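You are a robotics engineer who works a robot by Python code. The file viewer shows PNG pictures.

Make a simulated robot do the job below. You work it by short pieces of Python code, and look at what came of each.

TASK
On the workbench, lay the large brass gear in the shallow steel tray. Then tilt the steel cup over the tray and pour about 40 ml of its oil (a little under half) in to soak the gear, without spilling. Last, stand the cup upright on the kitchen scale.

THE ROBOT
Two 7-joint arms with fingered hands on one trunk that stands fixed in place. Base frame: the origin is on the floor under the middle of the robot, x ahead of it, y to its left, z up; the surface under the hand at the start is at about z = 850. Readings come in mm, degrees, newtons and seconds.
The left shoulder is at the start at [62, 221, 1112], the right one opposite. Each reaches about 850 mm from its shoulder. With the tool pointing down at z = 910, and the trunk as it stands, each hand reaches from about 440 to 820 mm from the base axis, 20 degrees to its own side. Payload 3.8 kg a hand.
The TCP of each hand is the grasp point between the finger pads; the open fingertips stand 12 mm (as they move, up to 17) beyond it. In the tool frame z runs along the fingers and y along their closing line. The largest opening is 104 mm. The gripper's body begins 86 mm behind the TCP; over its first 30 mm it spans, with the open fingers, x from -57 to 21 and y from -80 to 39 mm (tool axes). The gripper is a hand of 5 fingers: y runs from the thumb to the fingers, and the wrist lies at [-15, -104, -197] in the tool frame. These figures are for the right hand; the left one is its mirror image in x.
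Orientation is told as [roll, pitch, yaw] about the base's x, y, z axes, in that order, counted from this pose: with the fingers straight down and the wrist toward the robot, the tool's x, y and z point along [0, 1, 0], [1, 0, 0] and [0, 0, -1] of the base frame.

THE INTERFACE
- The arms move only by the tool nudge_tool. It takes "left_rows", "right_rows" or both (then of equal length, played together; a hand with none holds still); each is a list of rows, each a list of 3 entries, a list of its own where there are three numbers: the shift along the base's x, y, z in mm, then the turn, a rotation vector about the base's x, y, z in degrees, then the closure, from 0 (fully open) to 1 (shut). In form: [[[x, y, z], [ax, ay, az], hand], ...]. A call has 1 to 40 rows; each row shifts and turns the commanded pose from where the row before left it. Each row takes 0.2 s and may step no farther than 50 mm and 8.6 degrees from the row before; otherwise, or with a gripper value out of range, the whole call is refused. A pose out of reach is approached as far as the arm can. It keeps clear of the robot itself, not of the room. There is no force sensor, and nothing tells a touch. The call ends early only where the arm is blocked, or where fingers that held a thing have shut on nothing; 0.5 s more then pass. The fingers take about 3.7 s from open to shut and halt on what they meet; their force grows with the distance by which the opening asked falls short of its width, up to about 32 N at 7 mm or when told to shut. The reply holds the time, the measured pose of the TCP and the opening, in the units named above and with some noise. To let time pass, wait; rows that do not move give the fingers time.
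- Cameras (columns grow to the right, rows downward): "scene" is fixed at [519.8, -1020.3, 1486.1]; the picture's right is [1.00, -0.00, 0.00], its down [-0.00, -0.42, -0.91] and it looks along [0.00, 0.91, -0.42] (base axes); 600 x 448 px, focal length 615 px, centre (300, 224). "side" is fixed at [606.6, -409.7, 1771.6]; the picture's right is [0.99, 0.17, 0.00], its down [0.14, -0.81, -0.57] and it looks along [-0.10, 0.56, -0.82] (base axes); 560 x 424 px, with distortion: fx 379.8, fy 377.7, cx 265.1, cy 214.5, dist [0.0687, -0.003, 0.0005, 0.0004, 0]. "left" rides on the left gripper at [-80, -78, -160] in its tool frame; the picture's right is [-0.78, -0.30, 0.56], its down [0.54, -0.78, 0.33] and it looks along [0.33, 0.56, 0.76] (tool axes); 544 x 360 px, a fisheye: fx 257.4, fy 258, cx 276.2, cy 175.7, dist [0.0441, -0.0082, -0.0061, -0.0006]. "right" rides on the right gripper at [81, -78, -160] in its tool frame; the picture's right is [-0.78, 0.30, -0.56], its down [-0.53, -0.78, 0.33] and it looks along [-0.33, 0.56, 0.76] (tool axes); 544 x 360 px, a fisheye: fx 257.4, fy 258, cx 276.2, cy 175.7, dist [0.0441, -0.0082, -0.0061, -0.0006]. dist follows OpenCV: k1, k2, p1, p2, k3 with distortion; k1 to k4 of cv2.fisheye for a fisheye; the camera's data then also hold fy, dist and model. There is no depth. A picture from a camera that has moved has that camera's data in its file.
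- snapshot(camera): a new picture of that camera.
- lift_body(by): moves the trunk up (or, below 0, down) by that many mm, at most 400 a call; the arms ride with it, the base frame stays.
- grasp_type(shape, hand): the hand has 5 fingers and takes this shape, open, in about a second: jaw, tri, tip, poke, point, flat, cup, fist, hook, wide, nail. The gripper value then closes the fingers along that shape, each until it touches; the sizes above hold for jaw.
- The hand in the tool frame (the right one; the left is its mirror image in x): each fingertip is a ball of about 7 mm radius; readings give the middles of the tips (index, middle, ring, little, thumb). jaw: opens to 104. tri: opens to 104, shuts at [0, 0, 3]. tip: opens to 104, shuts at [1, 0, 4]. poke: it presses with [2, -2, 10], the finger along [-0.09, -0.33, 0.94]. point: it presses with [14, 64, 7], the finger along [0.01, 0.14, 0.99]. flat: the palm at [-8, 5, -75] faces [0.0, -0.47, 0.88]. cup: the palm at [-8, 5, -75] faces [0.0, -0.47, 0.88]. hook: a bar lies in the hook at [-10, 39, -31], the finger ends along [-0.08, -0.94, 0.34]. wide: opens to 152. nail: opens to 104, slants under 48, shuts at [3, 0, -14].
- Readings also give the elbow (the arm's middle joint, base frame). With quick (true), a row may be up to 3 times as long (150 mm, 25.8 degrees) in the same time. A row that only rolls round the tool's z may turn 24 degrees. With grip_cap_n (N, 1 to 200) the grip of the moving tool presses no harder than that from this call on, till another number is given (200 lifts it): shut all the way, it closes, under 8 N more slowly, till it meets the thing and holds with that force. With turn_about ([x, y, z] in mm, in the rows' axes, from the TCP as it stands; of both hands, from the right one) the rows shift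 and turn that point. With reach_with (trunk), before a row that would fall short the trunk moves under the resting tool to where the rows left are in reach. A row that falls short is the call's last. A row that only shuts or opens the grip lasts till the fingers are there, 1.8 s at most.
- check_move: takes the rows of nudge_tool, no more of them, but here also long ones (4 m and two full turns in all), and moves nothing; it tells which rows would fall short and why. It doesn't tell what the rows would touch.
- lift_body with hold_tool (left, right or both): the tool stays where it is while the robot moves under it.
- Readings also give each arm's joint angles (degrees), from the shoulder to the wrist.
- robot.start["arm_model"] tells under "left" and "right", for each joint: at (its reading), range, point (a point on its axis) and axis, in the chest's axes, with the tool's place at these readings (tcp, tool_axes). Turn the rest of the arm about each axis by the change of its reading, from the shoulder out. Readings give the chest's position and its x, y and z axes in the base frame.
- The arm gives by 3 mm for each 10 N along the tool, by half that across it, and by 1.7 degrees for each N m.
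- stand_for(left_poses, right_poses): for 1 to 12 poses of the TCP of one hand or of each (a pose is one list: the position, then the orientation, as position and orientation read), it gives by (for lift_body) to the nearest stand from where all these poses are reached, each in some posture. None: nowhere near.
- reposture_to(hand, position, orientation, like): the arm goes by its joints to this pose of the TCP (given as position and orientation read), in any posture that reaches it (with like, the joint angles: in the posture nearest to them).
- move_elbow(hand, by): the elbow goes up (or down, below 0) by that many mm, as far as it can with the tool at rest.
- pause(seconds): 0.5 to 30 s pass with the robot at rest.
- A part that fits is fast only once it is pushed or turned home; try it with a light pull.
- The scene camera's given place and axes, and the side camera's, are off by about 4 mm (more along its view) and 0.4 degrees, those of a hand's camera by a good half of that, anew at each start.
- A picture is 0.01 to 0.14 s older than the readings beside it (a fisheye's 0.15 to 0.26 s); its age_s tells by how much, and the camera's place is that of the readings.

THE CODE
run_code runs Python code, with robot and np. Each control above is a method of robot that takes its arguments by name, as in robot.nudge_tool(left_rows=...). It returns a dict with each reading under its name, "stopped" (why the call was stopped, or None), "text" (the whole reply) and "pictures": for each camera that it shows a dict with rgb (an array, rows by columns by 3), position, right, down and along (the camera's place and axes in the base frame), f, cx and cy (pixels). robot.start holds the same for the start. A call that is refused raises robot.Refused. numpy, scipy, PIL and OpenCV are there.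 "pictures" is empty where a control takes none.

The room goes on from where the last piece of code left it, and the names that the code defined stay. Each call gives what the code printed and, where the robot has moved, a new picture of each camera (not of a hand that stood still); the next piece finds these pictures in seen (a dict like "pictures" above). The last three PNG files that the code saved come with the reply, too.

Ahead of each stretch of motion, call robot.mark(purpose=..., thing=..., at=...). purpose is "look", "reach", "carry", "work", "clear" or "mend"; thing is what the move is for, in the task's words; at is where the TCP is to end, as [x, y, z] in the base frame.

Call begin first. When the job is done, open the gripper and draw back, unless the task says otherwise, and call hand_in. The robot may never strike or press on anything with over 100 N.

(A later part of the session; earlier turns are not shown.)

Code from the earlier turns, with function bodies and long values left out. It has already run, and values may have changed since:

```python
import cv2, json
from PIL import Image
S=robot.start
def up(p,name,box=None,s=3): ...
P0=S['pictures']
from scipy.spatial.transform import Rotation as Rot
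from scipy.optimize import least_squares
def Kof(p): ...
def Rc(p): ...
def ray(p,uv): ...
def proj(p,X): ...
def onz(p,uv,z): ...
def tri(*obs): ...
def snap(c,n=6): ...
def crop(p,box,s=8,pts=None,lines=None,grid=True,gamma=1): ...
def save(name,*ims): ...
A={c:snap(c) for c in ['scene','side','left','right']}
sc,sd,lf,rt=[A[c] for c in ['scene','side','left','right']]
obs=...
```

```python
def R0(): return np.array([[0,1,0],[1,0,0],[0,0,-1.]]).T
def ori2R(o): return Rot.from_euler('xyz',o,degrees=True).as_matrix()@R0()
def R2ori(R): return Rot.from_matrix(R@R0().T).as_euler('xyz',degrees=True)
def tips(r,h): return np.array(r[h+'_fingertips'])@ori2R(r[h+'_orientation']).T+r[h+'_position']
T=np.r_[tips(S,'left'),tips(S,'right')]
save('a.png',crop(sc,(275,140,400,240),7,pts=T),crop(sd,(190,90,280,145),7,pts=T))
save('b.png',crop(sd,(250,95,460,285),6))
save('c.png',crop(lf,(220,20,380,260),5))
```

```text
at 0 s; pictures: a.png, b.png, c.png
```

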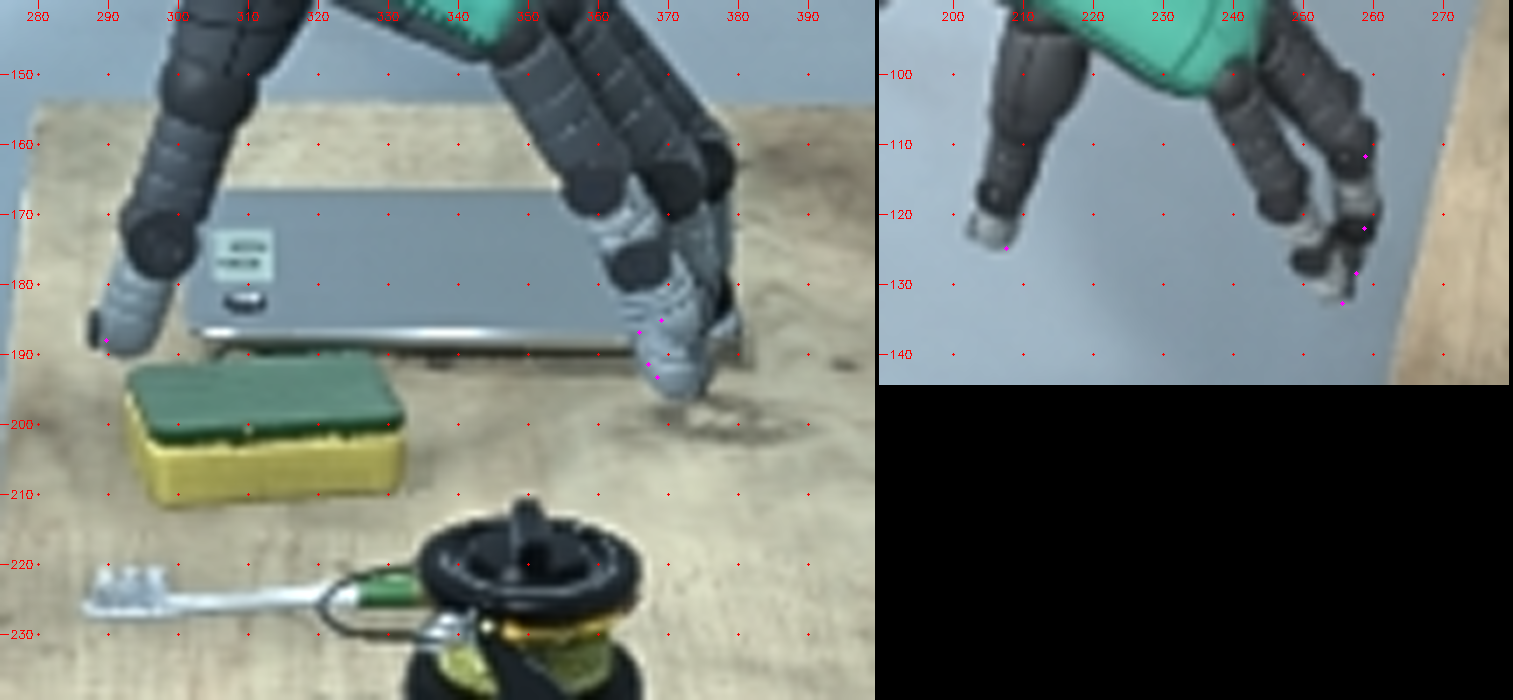

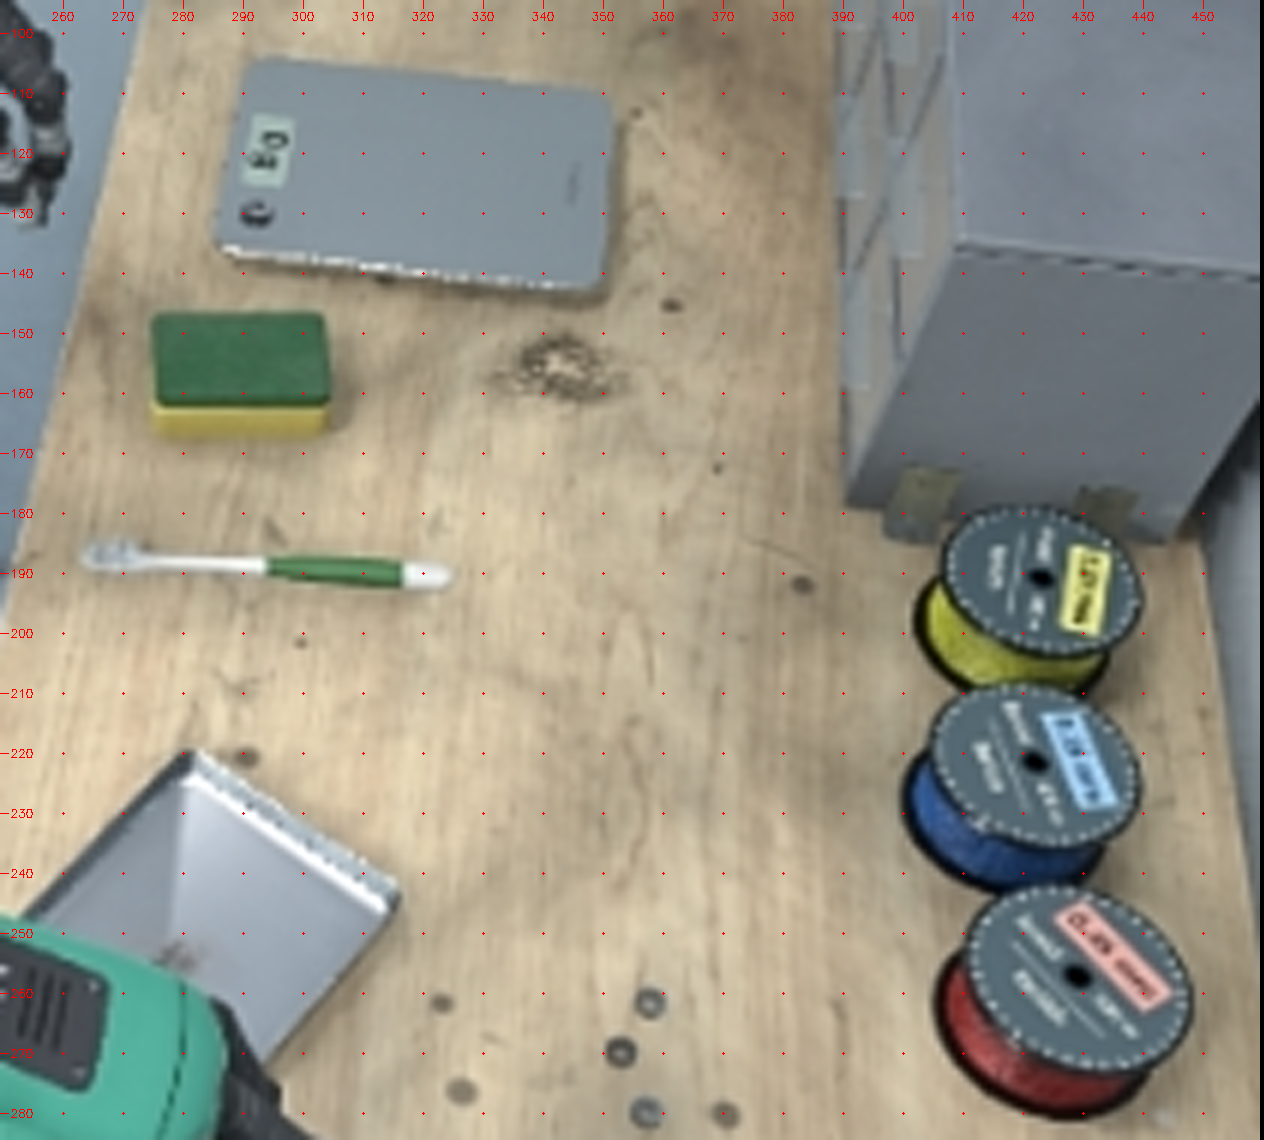

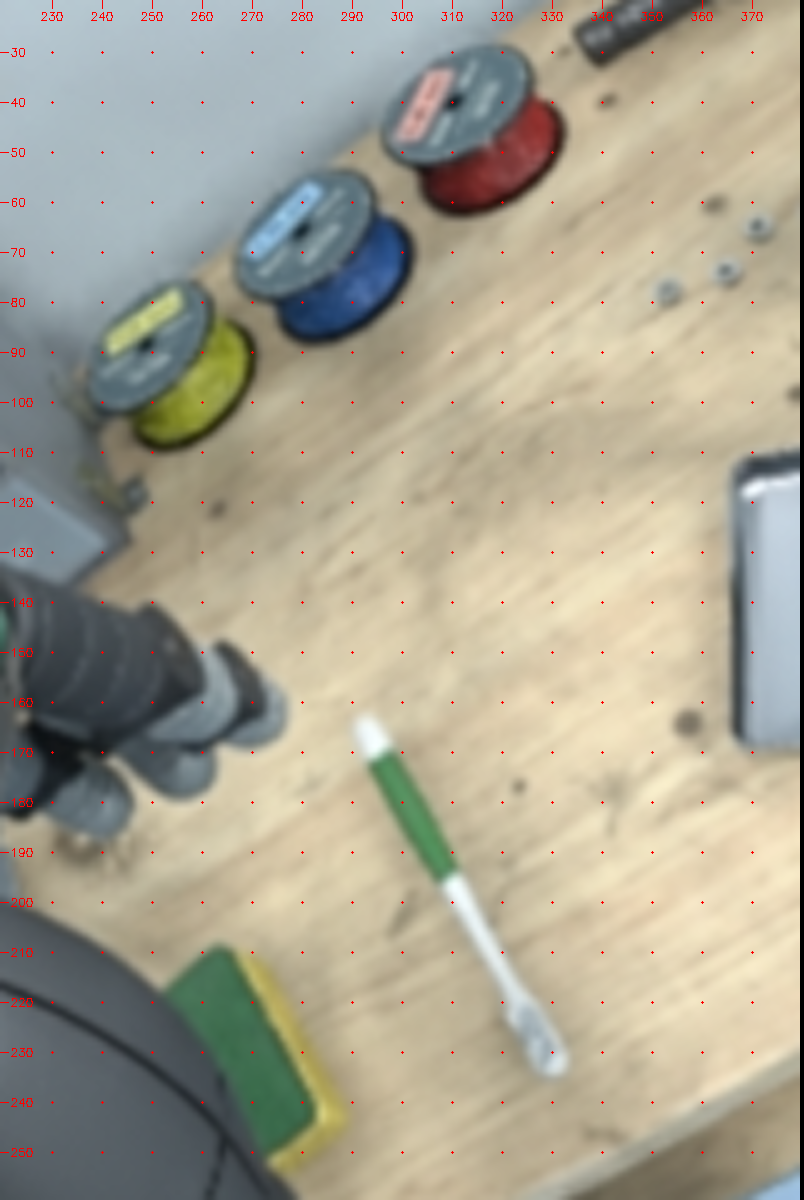

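```python
obs.update({
'spotA':dict(scene=(381.4,274.5),side=(323.1,261.7),right=(106,126.4),left=(379,98.1)),
'spotB':dict(scene=(389.8,285),side=(326.4,276.4),right=(127.3,134.3),left=(391.5,84.3)),
'spotC':dict(scene=(445.2,283),side=(370.4,280.3),right=(156.9,93.8),left=(362.2,60.3)),
'spotD':dict(side=(290.3,220.8),right=(24.6,133.6),left=(357.1,164)),
'spotE':dict(side=(299.6,201.5),right=(8,105.8),left=(323.2,176.7)),
'spotF':dict(side=(383.2,191.9),right=(70.3,18.3),left=(263.2,121.4),scene=(434.2,220.6)),
'nut1':dict(scene=(424.3,269.4),side=(357.9,261.4),right=(129.2,89.6),left=(353,77.6)),
'nut2':dict(scene=(421,275.9),side=(353,269.6),right=(136.2,100.4),left=(364.6,73.6)),
'nut3':dict(scene=(429.2,282.4),side=(357.3,279.7),right=(150.3,104),left=(371,64.6)),
'spr':dict(side=(429,257.2),right=(173,31.4),left=(310.7,40)),
'spb':dict(side=(422,221.5),right=(135,9.6),left=(280,65.6)),
'spy':dict(side=(423,190.7),left=(248.8,88.5)),
'brush':dict(scene=(325.8,224.2),side=(294,188.8),left=(309.5,195)),
'btn':dict(scene=(309.5,182.2),side=(292.2,130)),
'disp':dict(scene=(309.5,175.8),side=(294,119.8)),
})
def adj(p,x):
    q=dict(p); Rm=Rc(p); u,_,vt=np.linalg.svd(Rm); Rm=u@vt
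    q['position']=np.array(p['position'])+x[:3]@Rm
    Rn=Rot.from_rotvec(np.radians(x[3:6])).as_matrix()@Rm
    q['right'],q['down'],q['along']=Rn; return q
cams=['scene','side','left','right']
names=[k for k in obs if k not in('knob','reeltop','crankelbow','crankend')]
X0=np.array([tri(*[(A[c],uv) for c,uv in obs[k].items()])[0] for k in names])
def res(v):
    r=[];C={c:adj(A[c],v[6*i:6*i+6]) for i,c in enumerate(cams)}
    for i,c in enumerate(cams):
        s=1 if i<2 else .55
        r+=list(v[6*i:6*i+6]/(s*np.array([2.5,2.5,4,.25,.25,.25])))
    zt=v[24];r.append((zt-850)/3)
    X=v[25:].reshape(-1,3)
    for k,x in zip(names,X):
        for c,uv in obs[k].items(): r+=list((proj(C[c],x)-uv)/.3)
        if k.startswith('spot'): r.append((x[2]-zt)/.1)
    return np.array(r)
sol=least_squares(res,np.r_[np.zeros(24),850,X0.ravel()],loss='soft_l1')
v=sol.x; CAL={c:v[6*i:6*i+6] for i,c in enumerate(cams)}
with np.printoptions(precision=2): print(CAL,v[24],np.sqrt(np.mean(sol.fun**2)))
C={c:adj(A[c],CAL[c]) for c in cams}
sc,sd,lf,rt=[C[c] for c in cams]
LM={}
for k,o in obs.items():
    LM[k],e=tri(*[(C[c],uv) for c,uv in o.items()]);print(k,LM[k],np.abs(e).max())
save('a.png',crop(sc,(275,140,400,240),7,pts=T),crop(sd,(190,90,280,145),7,pts=T))
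save('b.png',crop(rt,(220,110,400,320),4,pts=T[5:]),crop(lf,(180,120,340,320),4,pts=T[:5]))
```

```text
{'scene': array([-1.28,  0.98, -1.14, -0.04,  0.16,  0.1 ]), 'side': array([ 1.02,  0.37,  3.35,  0.3 , -0.17, -0.12]), 'left': array([-1.57,  0.01,  1.98,  0.06,  0.17,  0.18]), 'right': array([ 0.58,  1.19, -0.01,  0.05, -0.05, -0.02])} 852.1893904606936 0.43016098165125966
gearhub [ 574.7 -197.4  857. ] 0.5
smallhub [625.8 -89.7 857.8] 0.2
bolt1 [ 545.1 -234.1  861.5] 0.1
bolt2 [ 637.  -234.9  862. ] 0.0
bolt3 [ 545.2 -298.4  862.1] 0.1
bolt4 [ 636.8 -298.2  862. ] 0.1
knob [ 496.9 -170.3  941.1] 0.3
reeltop [ 591.  -176.1 1098.6] 1.6
c1 [ 532.1 -222.   856.2] 0.1
c2 [ 649.9 -222.4  856.3] 0.6
crankelbow [ 545.4 -171.1  997.7] 0.7
crankend [ 528.2 -170.2  939.6] 0.5
spot [ 559.9 -140.1  852.2] 0.1
spotA [684.3  88.8 852.4] 0.2
spotB [696.   46.9 852.2] 0.2
spotC [809.2  55.5 851.9] 0.2
spotD [580.9 206.1 852.8] 0.1
spotE [599.3 279.8 852.6] 0.1
spotF [845.4 358.2 851.9] 0.1
nut1 [775.3 103.4 856.5] 0.2
nut2 [763.5  76.3 856.8] 0.2
nut3 [775.3  49.3 857. ] 0.2
spr [944.8 123.1 896.8] 0.1
spb [934.8 232.4 897.7] 0.1
spy [944.7 342.8 897.5] 0.0
brush [577.  321.1 858.6] 0.1
btn [540.5 559.  874.9] 0.1
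disp [540.6 610.4 874.5] 0.1
at 0 s; pictures: a.png, b.png
```

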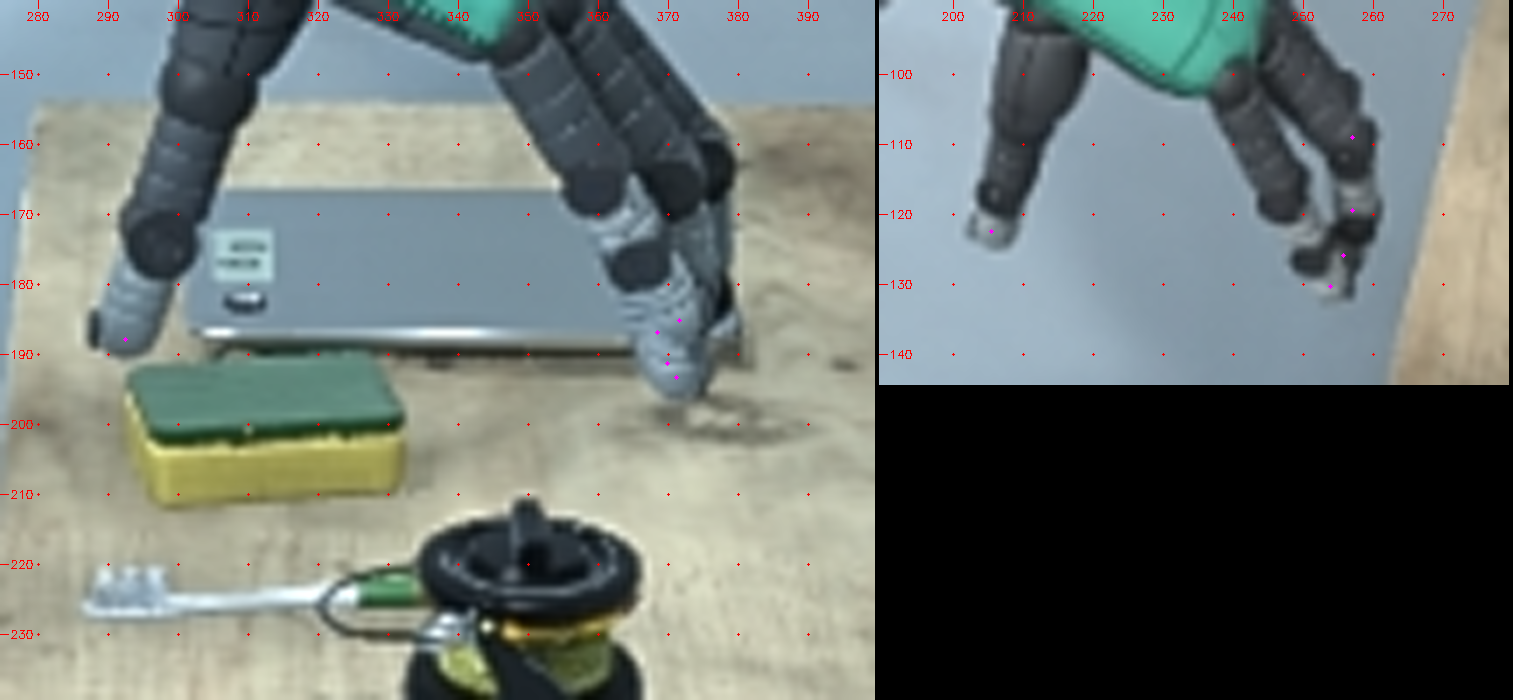

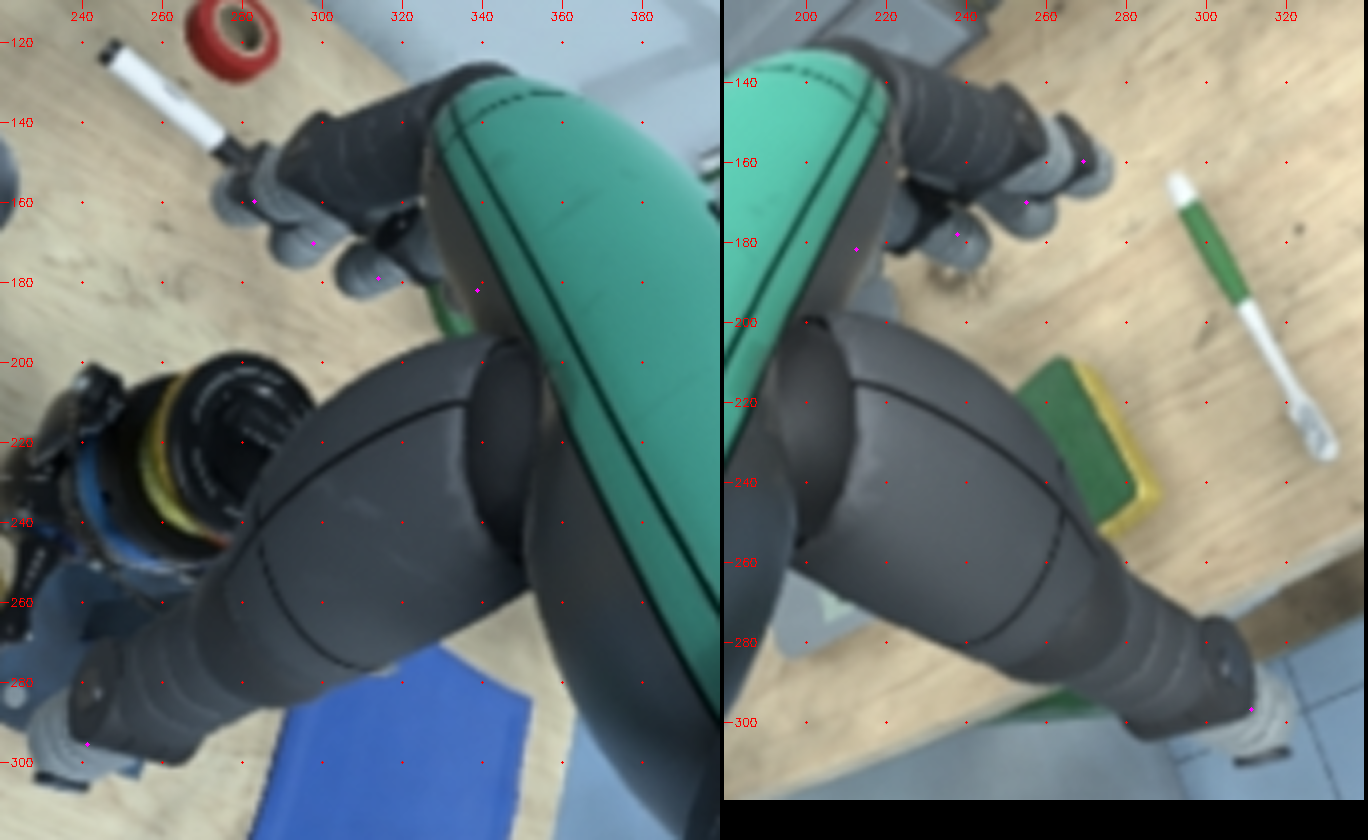

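```python
def circ(c,r,n=60,R=np.eye(3)):
    t=np.linspace(0,2*np.pi,n); return np.array(c)+np.c_[r*np.cos(t),r*np.sin(t),0*t]@R.T
def fitcirc(o,x0,fixz=None):
    def f(v):
        z=v[2] if fixz is None else fixz
        return np.concatenate([np.linalg.norm(onz(p,uv,z)[:,:2]-v[:2],axis=1)-v[3] for p,uv in o]+[[1e-3*(v[2]-z)]])
    s=least_squares(f,x0);return s.x,np.abs(s.fun).max()
rim,e=fitcirc([(sc,[(399.6,296),(437.2,299.5),(416,288.2),(420,307.6),(405,290.8),(432,305.3),(405,304),(430,291.5)]),
 (sd,[(323.3,323),(352.5,326),(336,310.4),(339,339.1),(327,333.3),(347.5,315)]),
 (rt,[(207,135.6),(224.5,155),(210,171),(190.3,151),(196,164.5),(219,142.5)]),
 (lf,[(414.6,26),(443.6,25),(430,15.6),(430,35.4)])],[712,-100,912,30]);print('rim',rim,e)
gear,e=fitcirc([(sc,[(320.6,359),(334,350.2),(325,352.8)]),(sd,[(254.8,364),(265,353.8),(257.5,357)]),(rt,[(197.3,260),(209,246.5),(208,272.4),(219.5,253),(200,251)]),(lf,[(499.7,59),(520,62),(508,52),(512,69)])],[575,-197,855,23]);print('gear',gear,e)
trayc=[tri((rt,(81.5,117.3)),(lf,(366.5,110)),(sd,(316.8,243.3)),(sc,(368.8,257.3))),tri((rt,(16,144.5)),(lf,(366,169.5)),(sd,(281,218.5)),(sc,(317,243.2))),tri((rt,(52.5,245.5)),(lf,(463,161.3)),(sc,(274.5,278))),tri((rt,(120.5,208)),(lf,(452,98)),(sc,(331,295.5)))]
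for t in trayc: print(t)
TR=np.array([t[0] for t in trayc]);print(TR.mean(0))
print('lever',tri((rt,(212.5,232.5)),(lf,(494.5,28))))
print('scale',onz(sd,[(291,103.5),(352.5,109.8),(349.5,142.5),(285,135.3)],874.5))
L=[circ(rim[:3],rim[3]),circ([rim[0],rim[1],852.2],25.5),circ([rim[0],rim[1],893],27.5)]
save('a.png',crop(sc,(392,280,445,340),10,lines=L),crop(sd,(315,300,360,350),10,lines=L),crop(rt,(180,128,232,185),10,lines=L))
L=[circ([574.7,-197.4,855.5],gear[3])]
save('b.png',crop(sc,(315,345,350,372),14),crop(sd,(250,350,280,378),14),crop(rt,(192,242,226,278),12),crop(lf,(495,48,525,74),14))
save('c.png',crop(lf,(480,0,544,75),14,gamma=.55))
```

```text
rim [723.5 -97.1 911.6  32.6] 1.8917334561519077
gear [ 573.7 -196.7  855.5   23.4] 0.6905481018564039
(array([661.7, 129.5, 872.4]), [array([-0.4,  0. ]), array([0. , 0.3]), array([0. , 0.6]), array([ 0.3, -0.6])])
(array([553.2, 196.5, 870. ]), [array([-0.5, -0.2]), array([-0.5, -0.5]), array([-0.4,  0.4]), array([0.1, 0.2])])
(array([463.9,  43.1, 869.5]), [array([-0.3, -0.6]), array([ 0.1, -0.4]), array([-0.5,  0.3])])
(array([573.8, -21. , 869.3]), [array([ 0.5, -0.8]), array([0.2, 0.4]), array([-0.5, -0.1])])
[563.2  87.  870.3]
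lever (array([ 590. , -154.6,  955.4]), [array([0. , 0.2]), array([-0.2, -0.1])])
scale [[519.4 693.2 874.5]
 [736.  693.6 874.5]
 [732.9 530.8 874.5]
 [520.1 530.4 874.5]]
at 0 s; pictures: a.png, b.png, c.png
```

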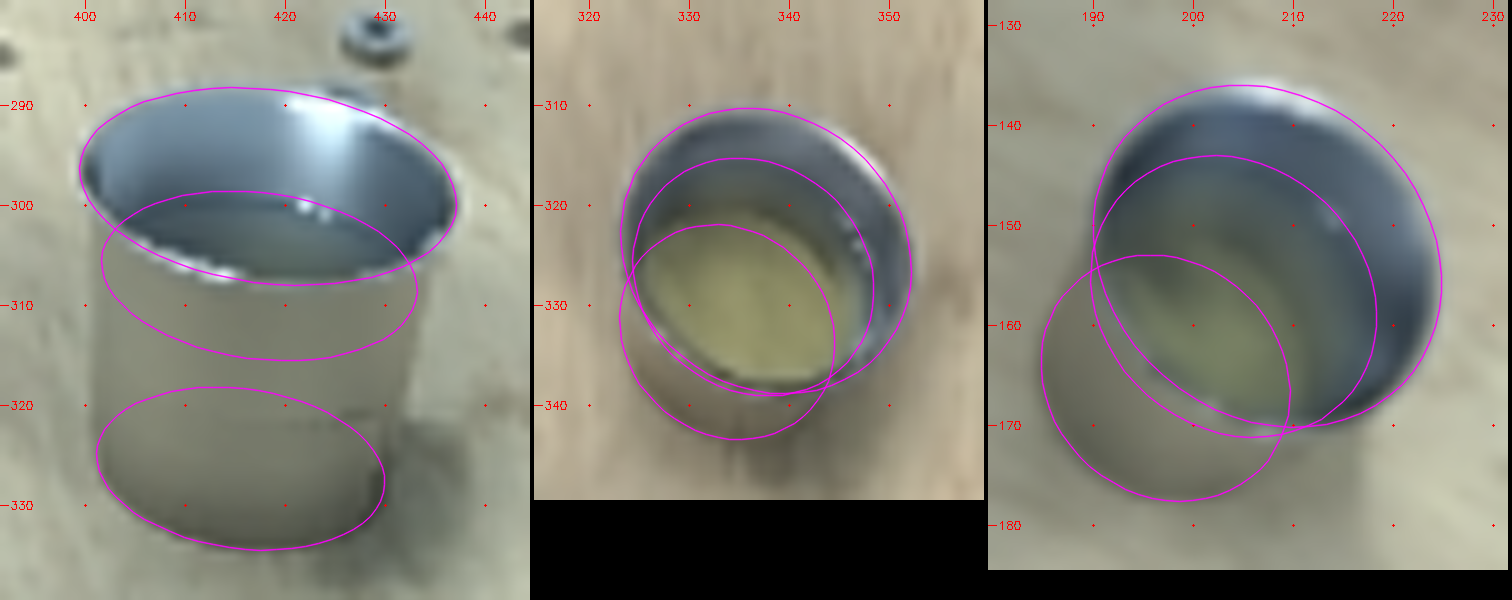

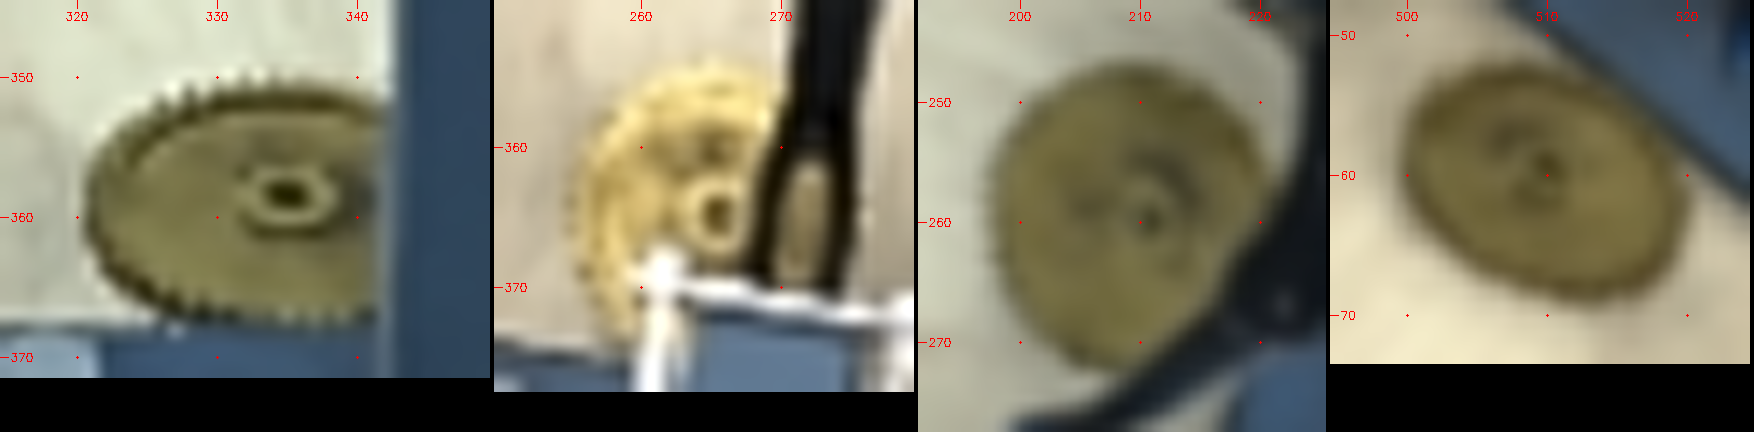

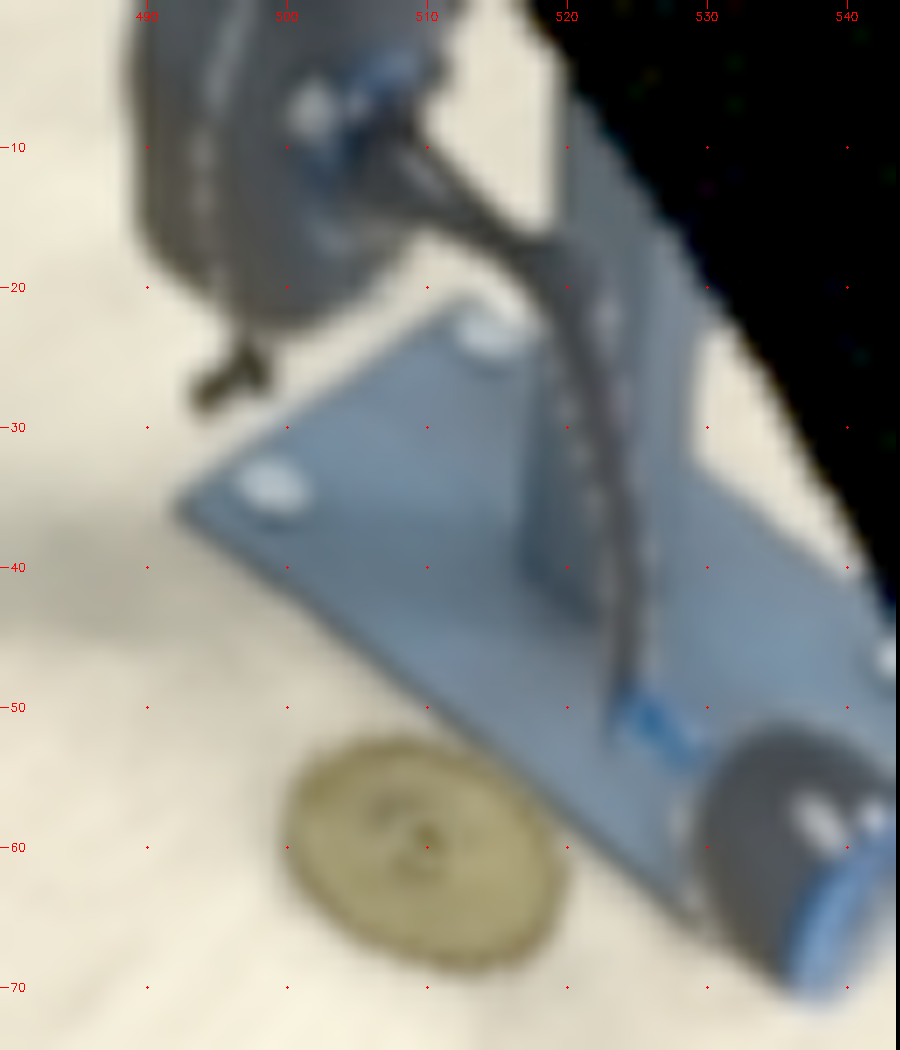

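```python
robot.mark(purpose='reach',thing='large brass gear',at=[574,-195,861])
r=robot.grasp_type(shape='tip',hand='left');print(r['text'])
def cal(c,n=4):
    p=snap(c,n); return adj(p,CAL[c])
B={c:cal(c) for c in cams}
T=np.r_[tips(r,'left'),tips(r,'right')]
save('a.png',crop(B['side'],(145,5,275,140),7,pts=T,gamma=.7))
save('b.png',crop(B['scene'],(230,25,390,205),5,pts=T,gamma=.6),crop(B['side'],(160,170,315,325),5,pts=T,gamma=.6))
save('c.png',crop(B['left'],(100,100,360,330),4,pts=T[:5],gamma=.7))
```

```text
t: 0.9
left_position: [414.3, 255.3, 1149.7]
left_orientation: [0.0, 0.0, 0.0]
left_width: 103.4
left_shape: tip
left_fingertips: [[-0.3, 58.5, 3.4], [10.0, -2.8, -43.0], [24.7, -6.4, -49.8], [36.1, -9.2, -56.5], [-0.1, -59.5, 1.9]]
left_joint angles: [87.6, 61.9, -27.0, 124.2, 80.7, -115.2, 48.0]
left_elbow: [213.5, 471.4, 1104.2]
right_position: [563.5, -142.0, 1138.8]
right_orientation: [0.0, -0.1, 0.0]
right_width: 103.8
right_shape: jaw
right_fingertips: [[6.2, 58.2, 3.2], [-11.3, 58.6, 3.5], [-28.2, 58.6, -0.2], [-42.3, 57.1, -18.7], [-0.1, -59.1, 2.3]]
right_joint angles: [104.5, 37.4, -57.1, 95.8, -115.0, 102.8, -131.9]
right_elbow: [307.2, -380.3, 1145.4]
trunk travel left (down, up): [-193.0, 263.0]
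chest position: [22.6, -1.4, 1119.2]
chest axes: [[0.9835, 0.0, -0.181], [0.0, 1.0, 0.0], [0.181, 0.0, 0.9835]]
at 1 s; pictures: scene, side, a.png, b.png, c.png
```

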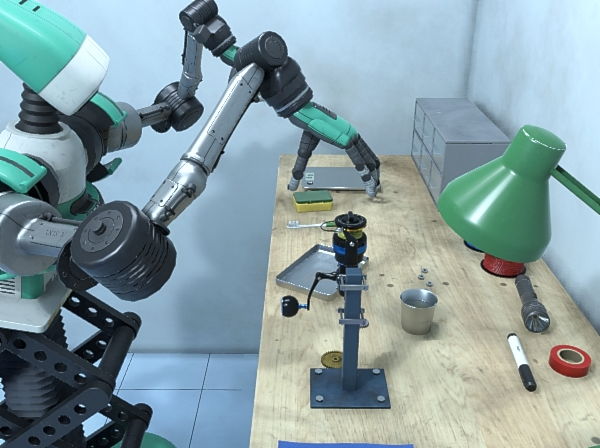

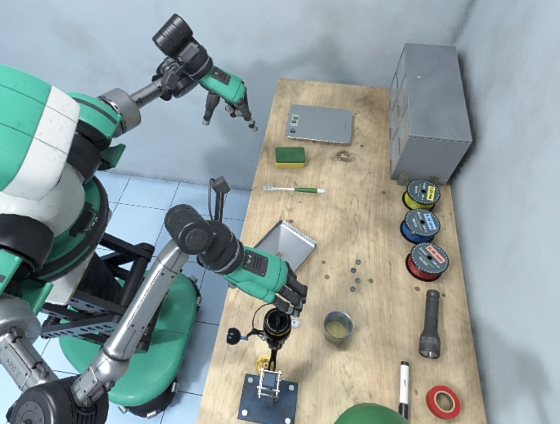

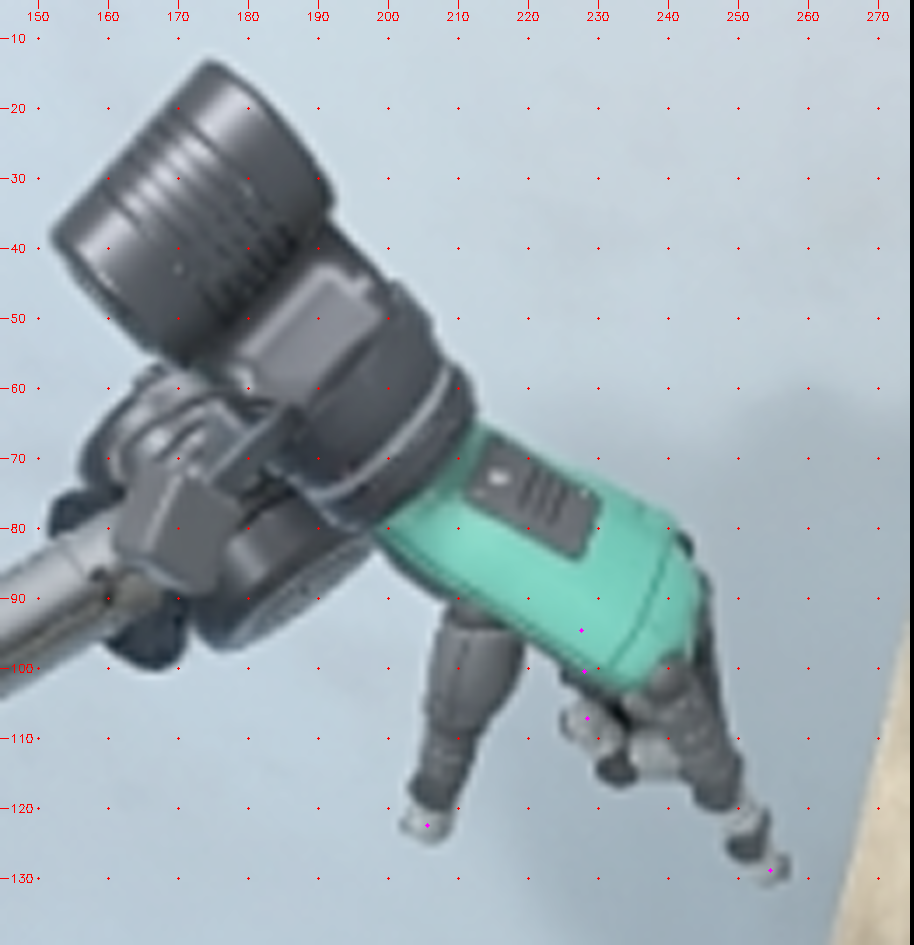

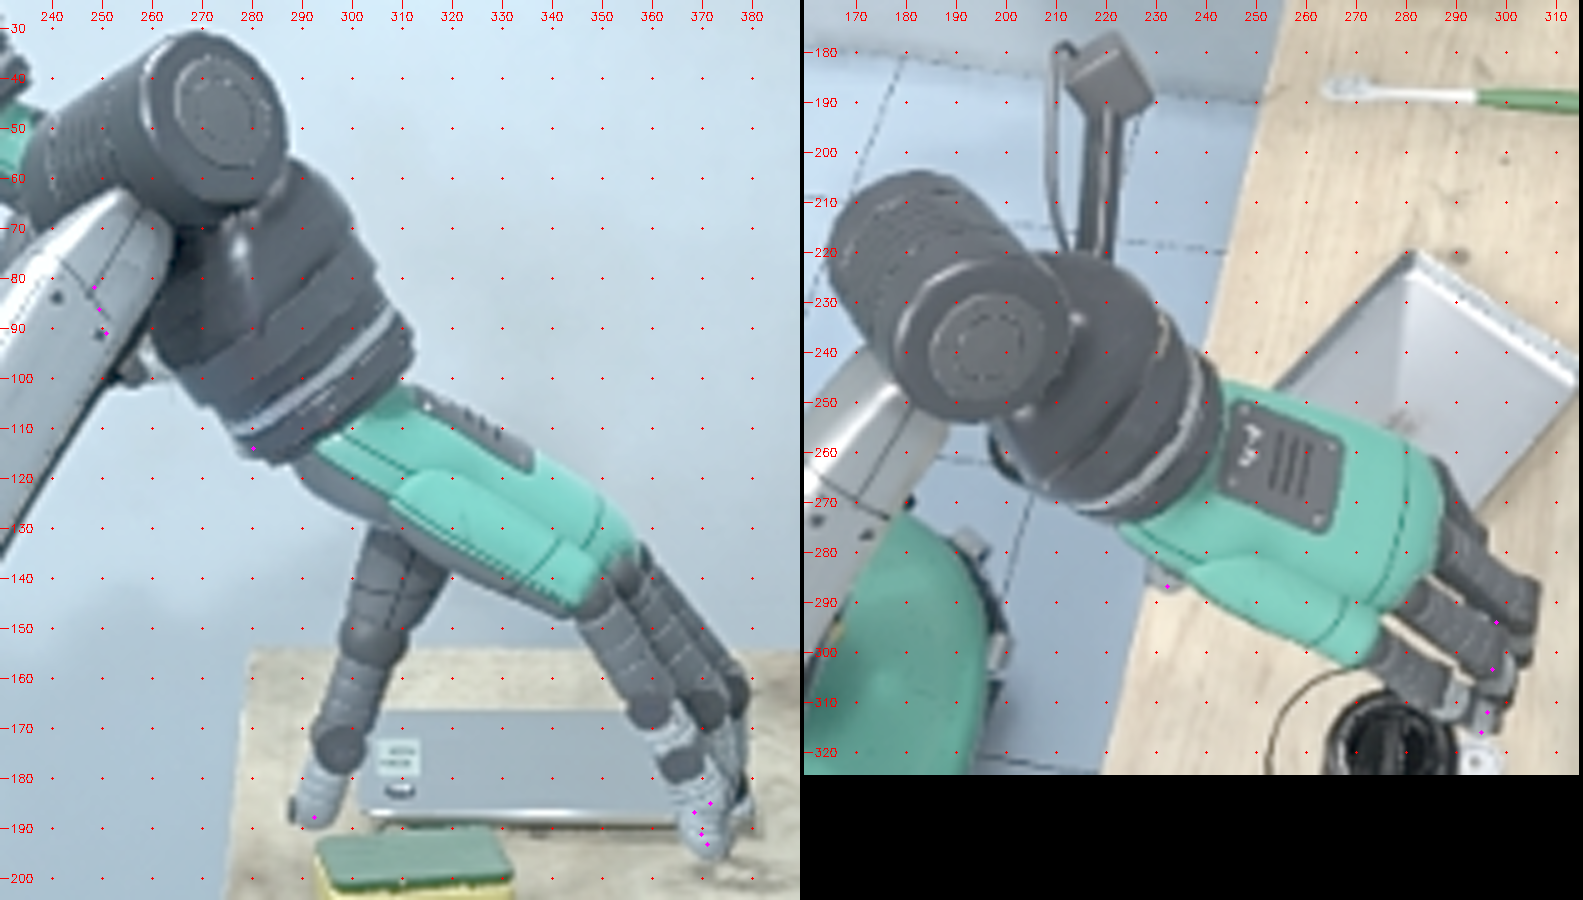

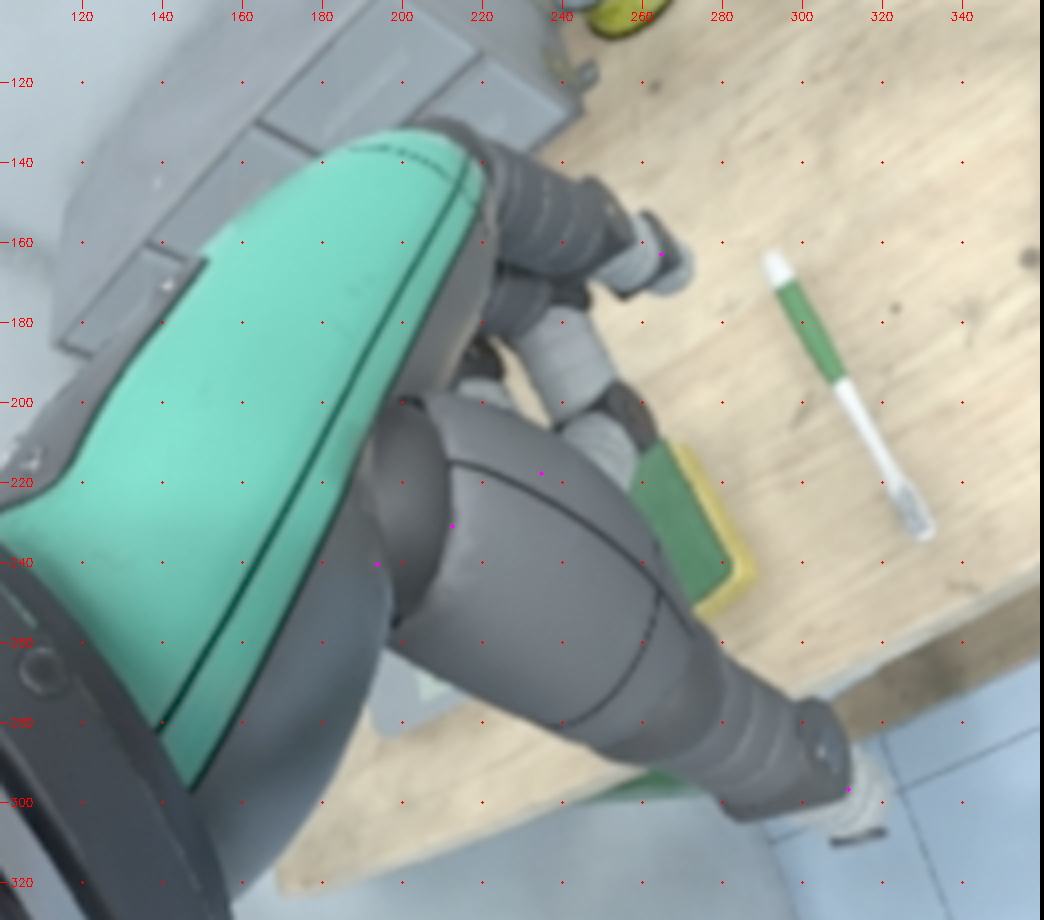

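```python
def totool(r,h,X): return (np.array(X)-r[h+'_position'])@ori2R(r[h+'_orientation'])
for k,(a,b) in dict(mDIP=((232.5,113.7),(253,204)),mPIP=((242,112.5),(236,174)),iMCP=((238,98),(209,145)),iPIP=((247,117),(247,155)),iDIP=((251.5,125),(259,162)),tb=((214,90),(205,225)),tMCP=((211,104),(250,256)),tIP=((206.5,117),(296,290))).items():
    X,e=tri((B['side'],a),(B['left'],b));print(k,totool(r,'left',X),e)
for k,(a,b) in dict(lMCP=((344,141),(267,296)),lPIP=((359.5,165),(285,307)),lDIP=((365.5,176.5),(292,312)),rMCP=((352,136),(277,286)),wr=((294,104),(229,257)),j6cap=((273,46),(195,238)),palmside=((311,124),(241,284))).items():
    X,e=tri((B['scene'],a),(B['side'],b));print(k,totool(r,'right',X),e)
print('rotor arm',tri((rt,(242,206)),(sd,(279,308))), [onz(rt,(242,204),z) for z in (1040,1050,1060)])
print('bail',tri((sc,(320,226)),(sd,(252.3,322))),onz(sd,[(255,312),(260,305.5),(268,302.7)],1088))
def onx(p,uv,x):
    d=ray(p,uv);o=p['position'];return o+d*((x-o[0])/d[:,0])[:,None]
print('body outline',onx(lf,[(494,29),(498,28),(497,22.5),(494.5,18),(494,10),(496,0),(503,21)],590))
print(onx(rt,[(211,232),(215,232),(220,229.5),(227,228.5),(234,228)],590))
# arm model
AM=S['arm_model']
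def fk(h,q,chest):
    m=AM[h];Rm=np.eye(3);t=np.zeros(3);pts=[];axs=[]
    for i in range(7):
        p=np.array(m['point'][i]);a=np.array(m['axis'][i]);a=a/np.linalg.norm(a)
        pts.append(Rm@p+t);axs.append(Rm@a)
        Ri=Rot.from_rotvec(a*np.radians(q[i]-m['at'][i])).as_matrix()
        t=t+Rm@(p-Ri@p);Rm=Rm@Ri
    cp,ca=np.array(chest['chest position']),np.array(chest['chest axes']).T
    return ca@(Rm@m['tcp']+t)+cp, ca@Rm@np.array(m['tool_axes']).T, np.array(pts)@ca.T+cp, np.array(axs)@ca.T
for h in ['left','right']:
    p,Rm,pts,ax=fk(h,r[h+'_joint angles'],r);print(p,R2ori(Rm));print(pts);print(totool(r,h,pts[5:]))
```

```text
mDIP [  2.7   7.3 -30.7] [array([-0.2,  0.3]), array([-1.3, -0.2])]
mPIP [  3.3  30.2 -38.3] [array([ 0. , -0.1]), array([0.4, 0. ])]
iMCP [ -8.   24.8 -81.2] [array([-0.4,  1.8]), array([-6.9, -0.3])]
iPIP [ -6.5  43.1 -34.3] [array([-0.1,  0.3]), array([-0.9, -0.1])]
iDIP [-1.9 52.2 -8.9] [array([ 0. , -0.1]), array([0.3, 0. ])]
tb [ -6.2 -27.4 -92.7] [array([-0.4,  2.1]), array([-10.6,  -0. ])]
tMCP [ -5.8 -37.3 -59.5] [array([-0.,  0.]), array([-0.2, -0. ])]
tIP [ -0.8 -54.3 -16.2] [array([ 0.1, -0.1]), array([0.4, 0.1])]
lMCP [-43.8  12.8 -86.4] [array([-1.5, -0.2]), array([1.4, 0.4])]
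lPIP [-41.8  38.9 -49.6] [array([0.4, 0. ]), array([-0.3, -0.1])]
lDIP [-41.1  49.7 -31.6] [array([1.3, 0.1]), array([-1.1, -0.3])]
rMCP [-26.1  25.3 -88.3] [array([-1.4, -0.2]), array([1.3, 0.4])]
wr [  -9.8  -53.9 -130. ] [array([1.3, 0.3]), array([-1.2, -0.3])]
j6cap [ -33.9  -83.5 -215. ] [array([-0.3, -0.1]), array([0.4, 0.1])]
palmside [ -40.5  -30.2 -109.5] [array([1.1, 0.2]), array([-1. , -0.3])]
rotor arm (array([ 592.5, -141.2, 1071.4]), [array([0.2, 2. ]), array([ 0.9, -0.5])]) [array([ 611.6, -149.8, 1040. ]), array([ 606.7, -146.5, 1050. ]), array([ 601.8, -143.2, 1060. ])]
bail (array([ 547. , -183.8, 1091.4]), [array([0.4, 0.1]), array([-0.3, -0.1])]) [[ 548.8 -163.6 1088. ]
 [ 555.7 -149.9 1088. ]
 [ 569.6 -142.1 1088. ]]
body outline [[ 590.  -153.6  953.4]
 [ 590.  -166.4  949. ]
 [ 590.  -162.7  964.2]
 [ 590.  -154.7  978.7]
 [ 590.  -153.4  997.1]
 [ 590.  -160.1 1015.4]
 [ 590.  -182.4  957.8]]
[[ 590.  -152.2  955. ]
 [ 590.  -155.   964.2]
 [ 590.  -154.3  984.5]
 [ 590.  -157.2 1001.6]
 [ 590.  -160.6 1015.7]]
[ 413.3  253.4 1148.7] [0. 0. 0.]
[[  61.6  150.6 1112.2]
 [  61.6  219.7 1112.2]
 [ 101.8  296.9 1103.1]
 [ 213.1  470.9 1104.9]
 [ 258.1  418.3 1189.1]
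 [ 309.   268.3 1346.1]
 [ 342.1  268.4 1302.1]]
[[  13.  -105.3 -196.4]
 [  13.1  -72.2 -152.4]]
[ 563.3 -143.3 1138.9] [ 0.  -0.  -0.1]
[[  61.6 -153.5 1112.2]
 [  61.6 -222.5 1112.2]
 [ 131.  -275.8 1117.2]
 [ 306.9 -380.2 1145.9]
 [ 372.3 -320.  1209.1]
 [ 458.7 -158.3 1336.1]
 [ 491.9 -158.3 1292.1]]
[[ -16.3 -104.4 -197.5]
 [ -16.3  -71.4 -153.5]]
at 1 s; pictures: none, as the robot has not moved
```

```python
def chain(pts,step=5):
    out=[]
    for a,b in zip(pts[:-1],pts[1:]):
        a,b=np.array(a,float),np.array(b,float);n=max(2,int(np.linalg.norm(b[:3]-a[:3])/step)+1)
        out+=list(np.linspace(a,b,n))
    return np.array(out)
def handL(w=62):
    y=w/2+7;d={}
    d['index']=chain([(-11,22,-82,13),(-7,25+.33*y,-37,9),(-3,10+.72*y,-12,8)])
    d['thumb']=chain([(-7,-27,-92,15),(-6,-26-.2*y,-58,13),(-1,-12-.72*y,-17,9)])
    d['mid']=chain([(8,27,-85,12),(9,30,-38,9),(10,7,-31,8),(10,-3,-43,7)])
    d['ring']=chain([(27,22,-88,12),(26,26,-44,9),(25,4,-38,8),(25,-6,-50,7)])
    d['little']=chain([(45,13,-88,13),(40,20,-51,9),(37,0,-44.5,8),(36,-9,-56.5,7)])
    d['palm']=np.vstack([chain([(a,20,-86,13),(a*.9+1.5,-20,-106,14),(b,-45,-122,15)]) for a,b in zip(np.linspace(-11,45,7),np.linspace(0,30,7))])
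    d['wrist']=chain([(15,-60,-138,36),(15,-80,-165,38),(15,-104,-197,48)])
    d['cam']=np.vstack([chain([(0,-75,-160,12),(-80,-85,-172,12)]),[(-84,-85,-170,24)]])
    return d
OB={'lever':chain([(590,-154,955,3),(590,-165,953,4),(590,-165,965,4)]),
'body':chain([(591,-172,980,18),(591,-172,1000,20),(591,-176,1020,18)]),
'rotor':np.vstack([chain([(591,-176,1042,27),(591,-176,1085,26)]),chain([(593,-150,1030,8),(597,-142,1068,9)])]),
'bail':chain([(590,-140,1080,3),(570,-142,1088,2),(556,-150,1088,2),(548,-165,1090,2),(547,-184,1091,2)]),
'crank':chain([(580,-171,998,8),(545,-171,998,6),(532,-170,970,4),(528,-170,938,4),(510,-170,941,4)]),
'knob':np.array([(497,-170,941,18)]),
'post':chain([(591,-265,860,15),(591,-265,1070,15)]),
'cup':chain([(723.5,-97,878,30),(723.5,-97,895,36)]),
'tray':chain([list(TR[i%4])+[2] for i in range(5)]),
'sgear':np.c_[circ([625.8,-89.7,855],10,12),np.full(12,3)]}
def clear(p,Rm,H,obs=OB,zt=852):
    out=[]
    for k,s in H.items():
        W=s[:,:3]@Rm.T+p
        out.append((round((W[:,2]-s[:,3]).min()-zt,1),k,'table'))
        for o,t in obs.items():
            d=np.linalg.norm(W[:,None]-t[None,:,:3],axis=2)-s[:,3:4]-t[None,:,3]
            out.append((round(d.min(),1),k,o))
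    return [(float(a),b,c) for a,b,c in sorted(out)]
H=handL()
for yaw in [-30,-20,-10,0,10,20,30,40]:
    for ph in [35,40,45]:
        Rm=ori2R([-ph,0,yaw]);p=np.array([574,-197,859])-Rm@[0,0,3]
        print(yaw,ph,clear(p,Rm,H)[:4])
```

```text
-30 35 [(-7.5, 'palm', 'lever'), (6.2, 'thumb', 'lever'), (7.4, 'palm', 'body'), (13.0, 'index', 'table')]
-30 40 [(1.3, 'palm', 'lever'), (10.9, 'thumb', 'lever'), (11.6, 'little', 'table'), (12.4, 'index', 'table')]
-30 45 [(6.4, 'little', 'table'), (10.1, 'palm', 'lever'), (10.3, 'ring', 'table'), (11.7, 'index', 'table')]
-20 35 [(-6.7, 'palm', 'lever'), (8.7, 'palm', 'body'), (8.8, 'index', 'lever'), (12.9, 'thumb', 'lever')]
-20 40 [(0.8, 'palm', 'lever'), (11.6, 'little', 'table'), (12.4, 'index', 'table'), (13.2, 'index', 'lever')]
-20 45 [(6.4, 'little', 'table'), (9.3, 'palm', 'lever'), (10.3, 'ring', 'table'), (11.7, 'index', 'table')]
-10 35 [(-4.5, 'palm', 'lever'), (5.3, 'index', 'lever'), (10.4, 'palm', 'body'), (12.6, 'thumb', 'crank')]
-10 40 [(2.1, 'palm', 'lever'), (10.4, 'index', 'lever'), (11.6, 'little', 'table'), (12.4, 'index', 'table')]
-10 45 [(6.4, 'little', 'table'), (10.0, 'palm', 'lever'), (10.3, 'ring', 'table'), (11.7, 'index', 'table')]
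0 35 [(-1.7, 'palm', 'lever'), (3.5, 'index', 'lever'), (5.0, 'thumb', 'crank'), (12.5, 'palm', 'body')]
0 40 [(4.4, 'palm', 'lever'), (8.6, 'index', 'lever'), (10.3, 'thumb', 'crank'), (11.6, 'little', 'table')]
0 45 [(6.4, 'little', 'table'), (10.3, 'ring', 'table'), (11.5, 'palm', 'lever'), (11.7, 'index', 'table')]
10 35 [(-2.9, 'thumb', 'crank'), (1.3, 'palm', 'lever'), (3.4, 'index', 'lever'), (5.8, 'wrist', 'knob')]
10 40 [(2.7, 'thumb', 'crank'), (6.9, 'palm', 'lever'), (8.8, 'index', 'lever'), (11.2, 'wrist', 'knob')]
10 45 [(6.4, 'little', 'table'), (9.1, 'thumb', 'crank'), (10.3, 'ring', 'table'), (11.7, 'index', 'table')]
20 35 [(-11.0, 'thumb', 'crank'), (-5.5, 'wrist', 'knob'), (0.8, 'palm', 'knob'), (1.4, 'palm', 'crank')]
20 40 [(-4.7, 'thumb', 'crank'), (-0.9, 'wrist', 'knob'), (3.5, 'thumb', 'knob'), (3.6, 'palm', 'knob')]
20 45 [(2.4, 'thumb', 'crank'), (5.1, 'wrist', 'knob'), (5.6, 'thumb', 'knob'), (6.4, 'little', 'table')]
30 35 [(-16.0, 'thumb', 'crank'), (-13.4, 'wrist', 'knob'), (-9.6, 'palm', 'knob'), (-6.7, 'palm', 'crank')]
30 40 [(-10.8, 'thumb', 'crank'), (-10.0, 'wrist', 'knob'), (-9.2, 'palm', 'knob'), (-5.7, 'thumb', 'knob')]
30 45 [(-5.7, 'palm', 'knob'), (-5.0, 'thumb', 'knob'), (-4.6, 'wrist', 'knob'), (-3.3, 'thumb', 'crank')]
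40 35 [(-19.6, 'palm', 'knob'), (-15.5, 'wrist', 'knob'), (-12.3, 'palm', 'crank'), (-11.8, 'thumb', 'crank')]
40 40 [(-19.7, 'palm', 'knob'), (-14.6, 'thumb', 'crank'), (-13.7, 'wrist', 'knob'), (-11.9, 'thumb', 'knob')]
40 45 [(-18.8, 'palm', 'knob'), (-13.6, 'thumb', 'knob'), (-9.3, 'wrist', 'knob'), (-9.2, 'thumb', 'crank')]
at 1 s; pictures: none, as the robot has not moved
```

```python
from scipy.spatial.transform import Slerp
from scipy.ndimage import gaussian_filter1d
last=r
CMD=dict(p=np.array([414.4,255.2,1149.7]),R=ori2R([0,0,0]),c=0.)
def plan(wps,v=40,w=7,blend=.06,ease=True,start=None):
    s0=start or CMD
    P=[s0['p']]+[np.array(x[0],float) for x in wps];Rs=[s0['R']]+[x[1] if np.ndim(x[1])==2 else ori2R(x[1]) for x in wps];Cs=[s0['c']]+[x[2] for x in wps]
    Rr=Rot.from_matrix(Rs)
    d=[max(np.linalg.norm(P[i+1]-P[i])/v,np.degrees((Rr[i+1]*Rr[i].inv()).magnitude())/w,1e-3) for i in range(len(wps))]
    t=np.r_[0,np.cumsum(d)];Tt=t[-1];u=np.linspace(0,Tt,401)
    PP=np.c_[[np.interp(u,t,np.array(P)[:,k]) for k in range(3)]].T
    if blend and len(wps)>1:
        E=np.vstack([2*PP[0]-PP[:0:-1],PP,2*PP[-1]-PP[-2::-1]]);PP=gaussian_filter1d(E,400*blend,axis=0)[400:801]
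    n=int(np.ceil(Tt+(2 if ease else 0)))
    wt=np.minimum(1,np.minimum(np.arange(1,n+1),np.arange(n,0,-1))/3) if ease else np.ones(n)
    s=np.clip(np.cumsum(wt)/wt.sum()*Tt,0,Tt);sl=Slerp(t,Rr)
    return [(np.array([np.interp(x,u,PP[:,k]) for k in range(3)]),sl(x).as_matrix(),float(np.interp(x,t,Cs))) for x in s]
def torows(poses,start=None):
    s0=start or CMD;p,Rm=s0['p'],s0['R'];rows=[]
    for q,Rq,c in poses:
        rows.append([[float(a) for a in q-p],[float(a) for a in Rot.from_matrix(Rq@Rm.T).as_rotvec(degrees=True)],float(np.clip(c,0,1))]);p,Rm=q,Rq
    return rows
def show(r,h='left'):
    print('t',r['t'],'stopped',r['stopped'])
    for k in ['position','orientation','width','fingertips','joint angles','elbow']: print(' ',k,r[h+'_'+k])
    print('  chest',r['chest position'],'right',r['right_position'])
    ex=[l for l in r['text'].split('\n') if not l.startswith(('t:','left_','right_','trunk travel','chest'))]
    if ex: print(ex)
def play(poses,**kw):
    global last
    last=robot.nudge_tool(left_rows=torows(poses),**kw)
    CMD.update(p=poses[-1][0],R=poses[-1][1],c=poses[-1][2]);show(last)
    print('  err',np.array(last['left_position'])-CMD['p'])
    return last
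Rg=ori2R([-44,0,0]);pg=np.array([574,-196.5,859])-Rg@[0,0,3]
ps=plan([([550,-10,965],[-38,0,0],.35),(pg+[0,70,28],Rg,.4)])
print(len(ps),min(clear(p,Rm,H)[0] for p,Rm,c in ps))
print(robot.check_move(left_rows=torows(ps+[(pg,Rg,.4)]))['text'])
```

```text
15 (35.5, 'little', 'table')
every row is in reach
left fingertips at the last pose, as now bent (base frame): [[631.0, -197.0, 858.0], [570.0, -159.0, 885.0], [566.0, -142.0, 879.0], [564.0, -130.0, 875.0], [514.0, -196.0, 858.0]]
at 1 s; pictures: scene, side
```

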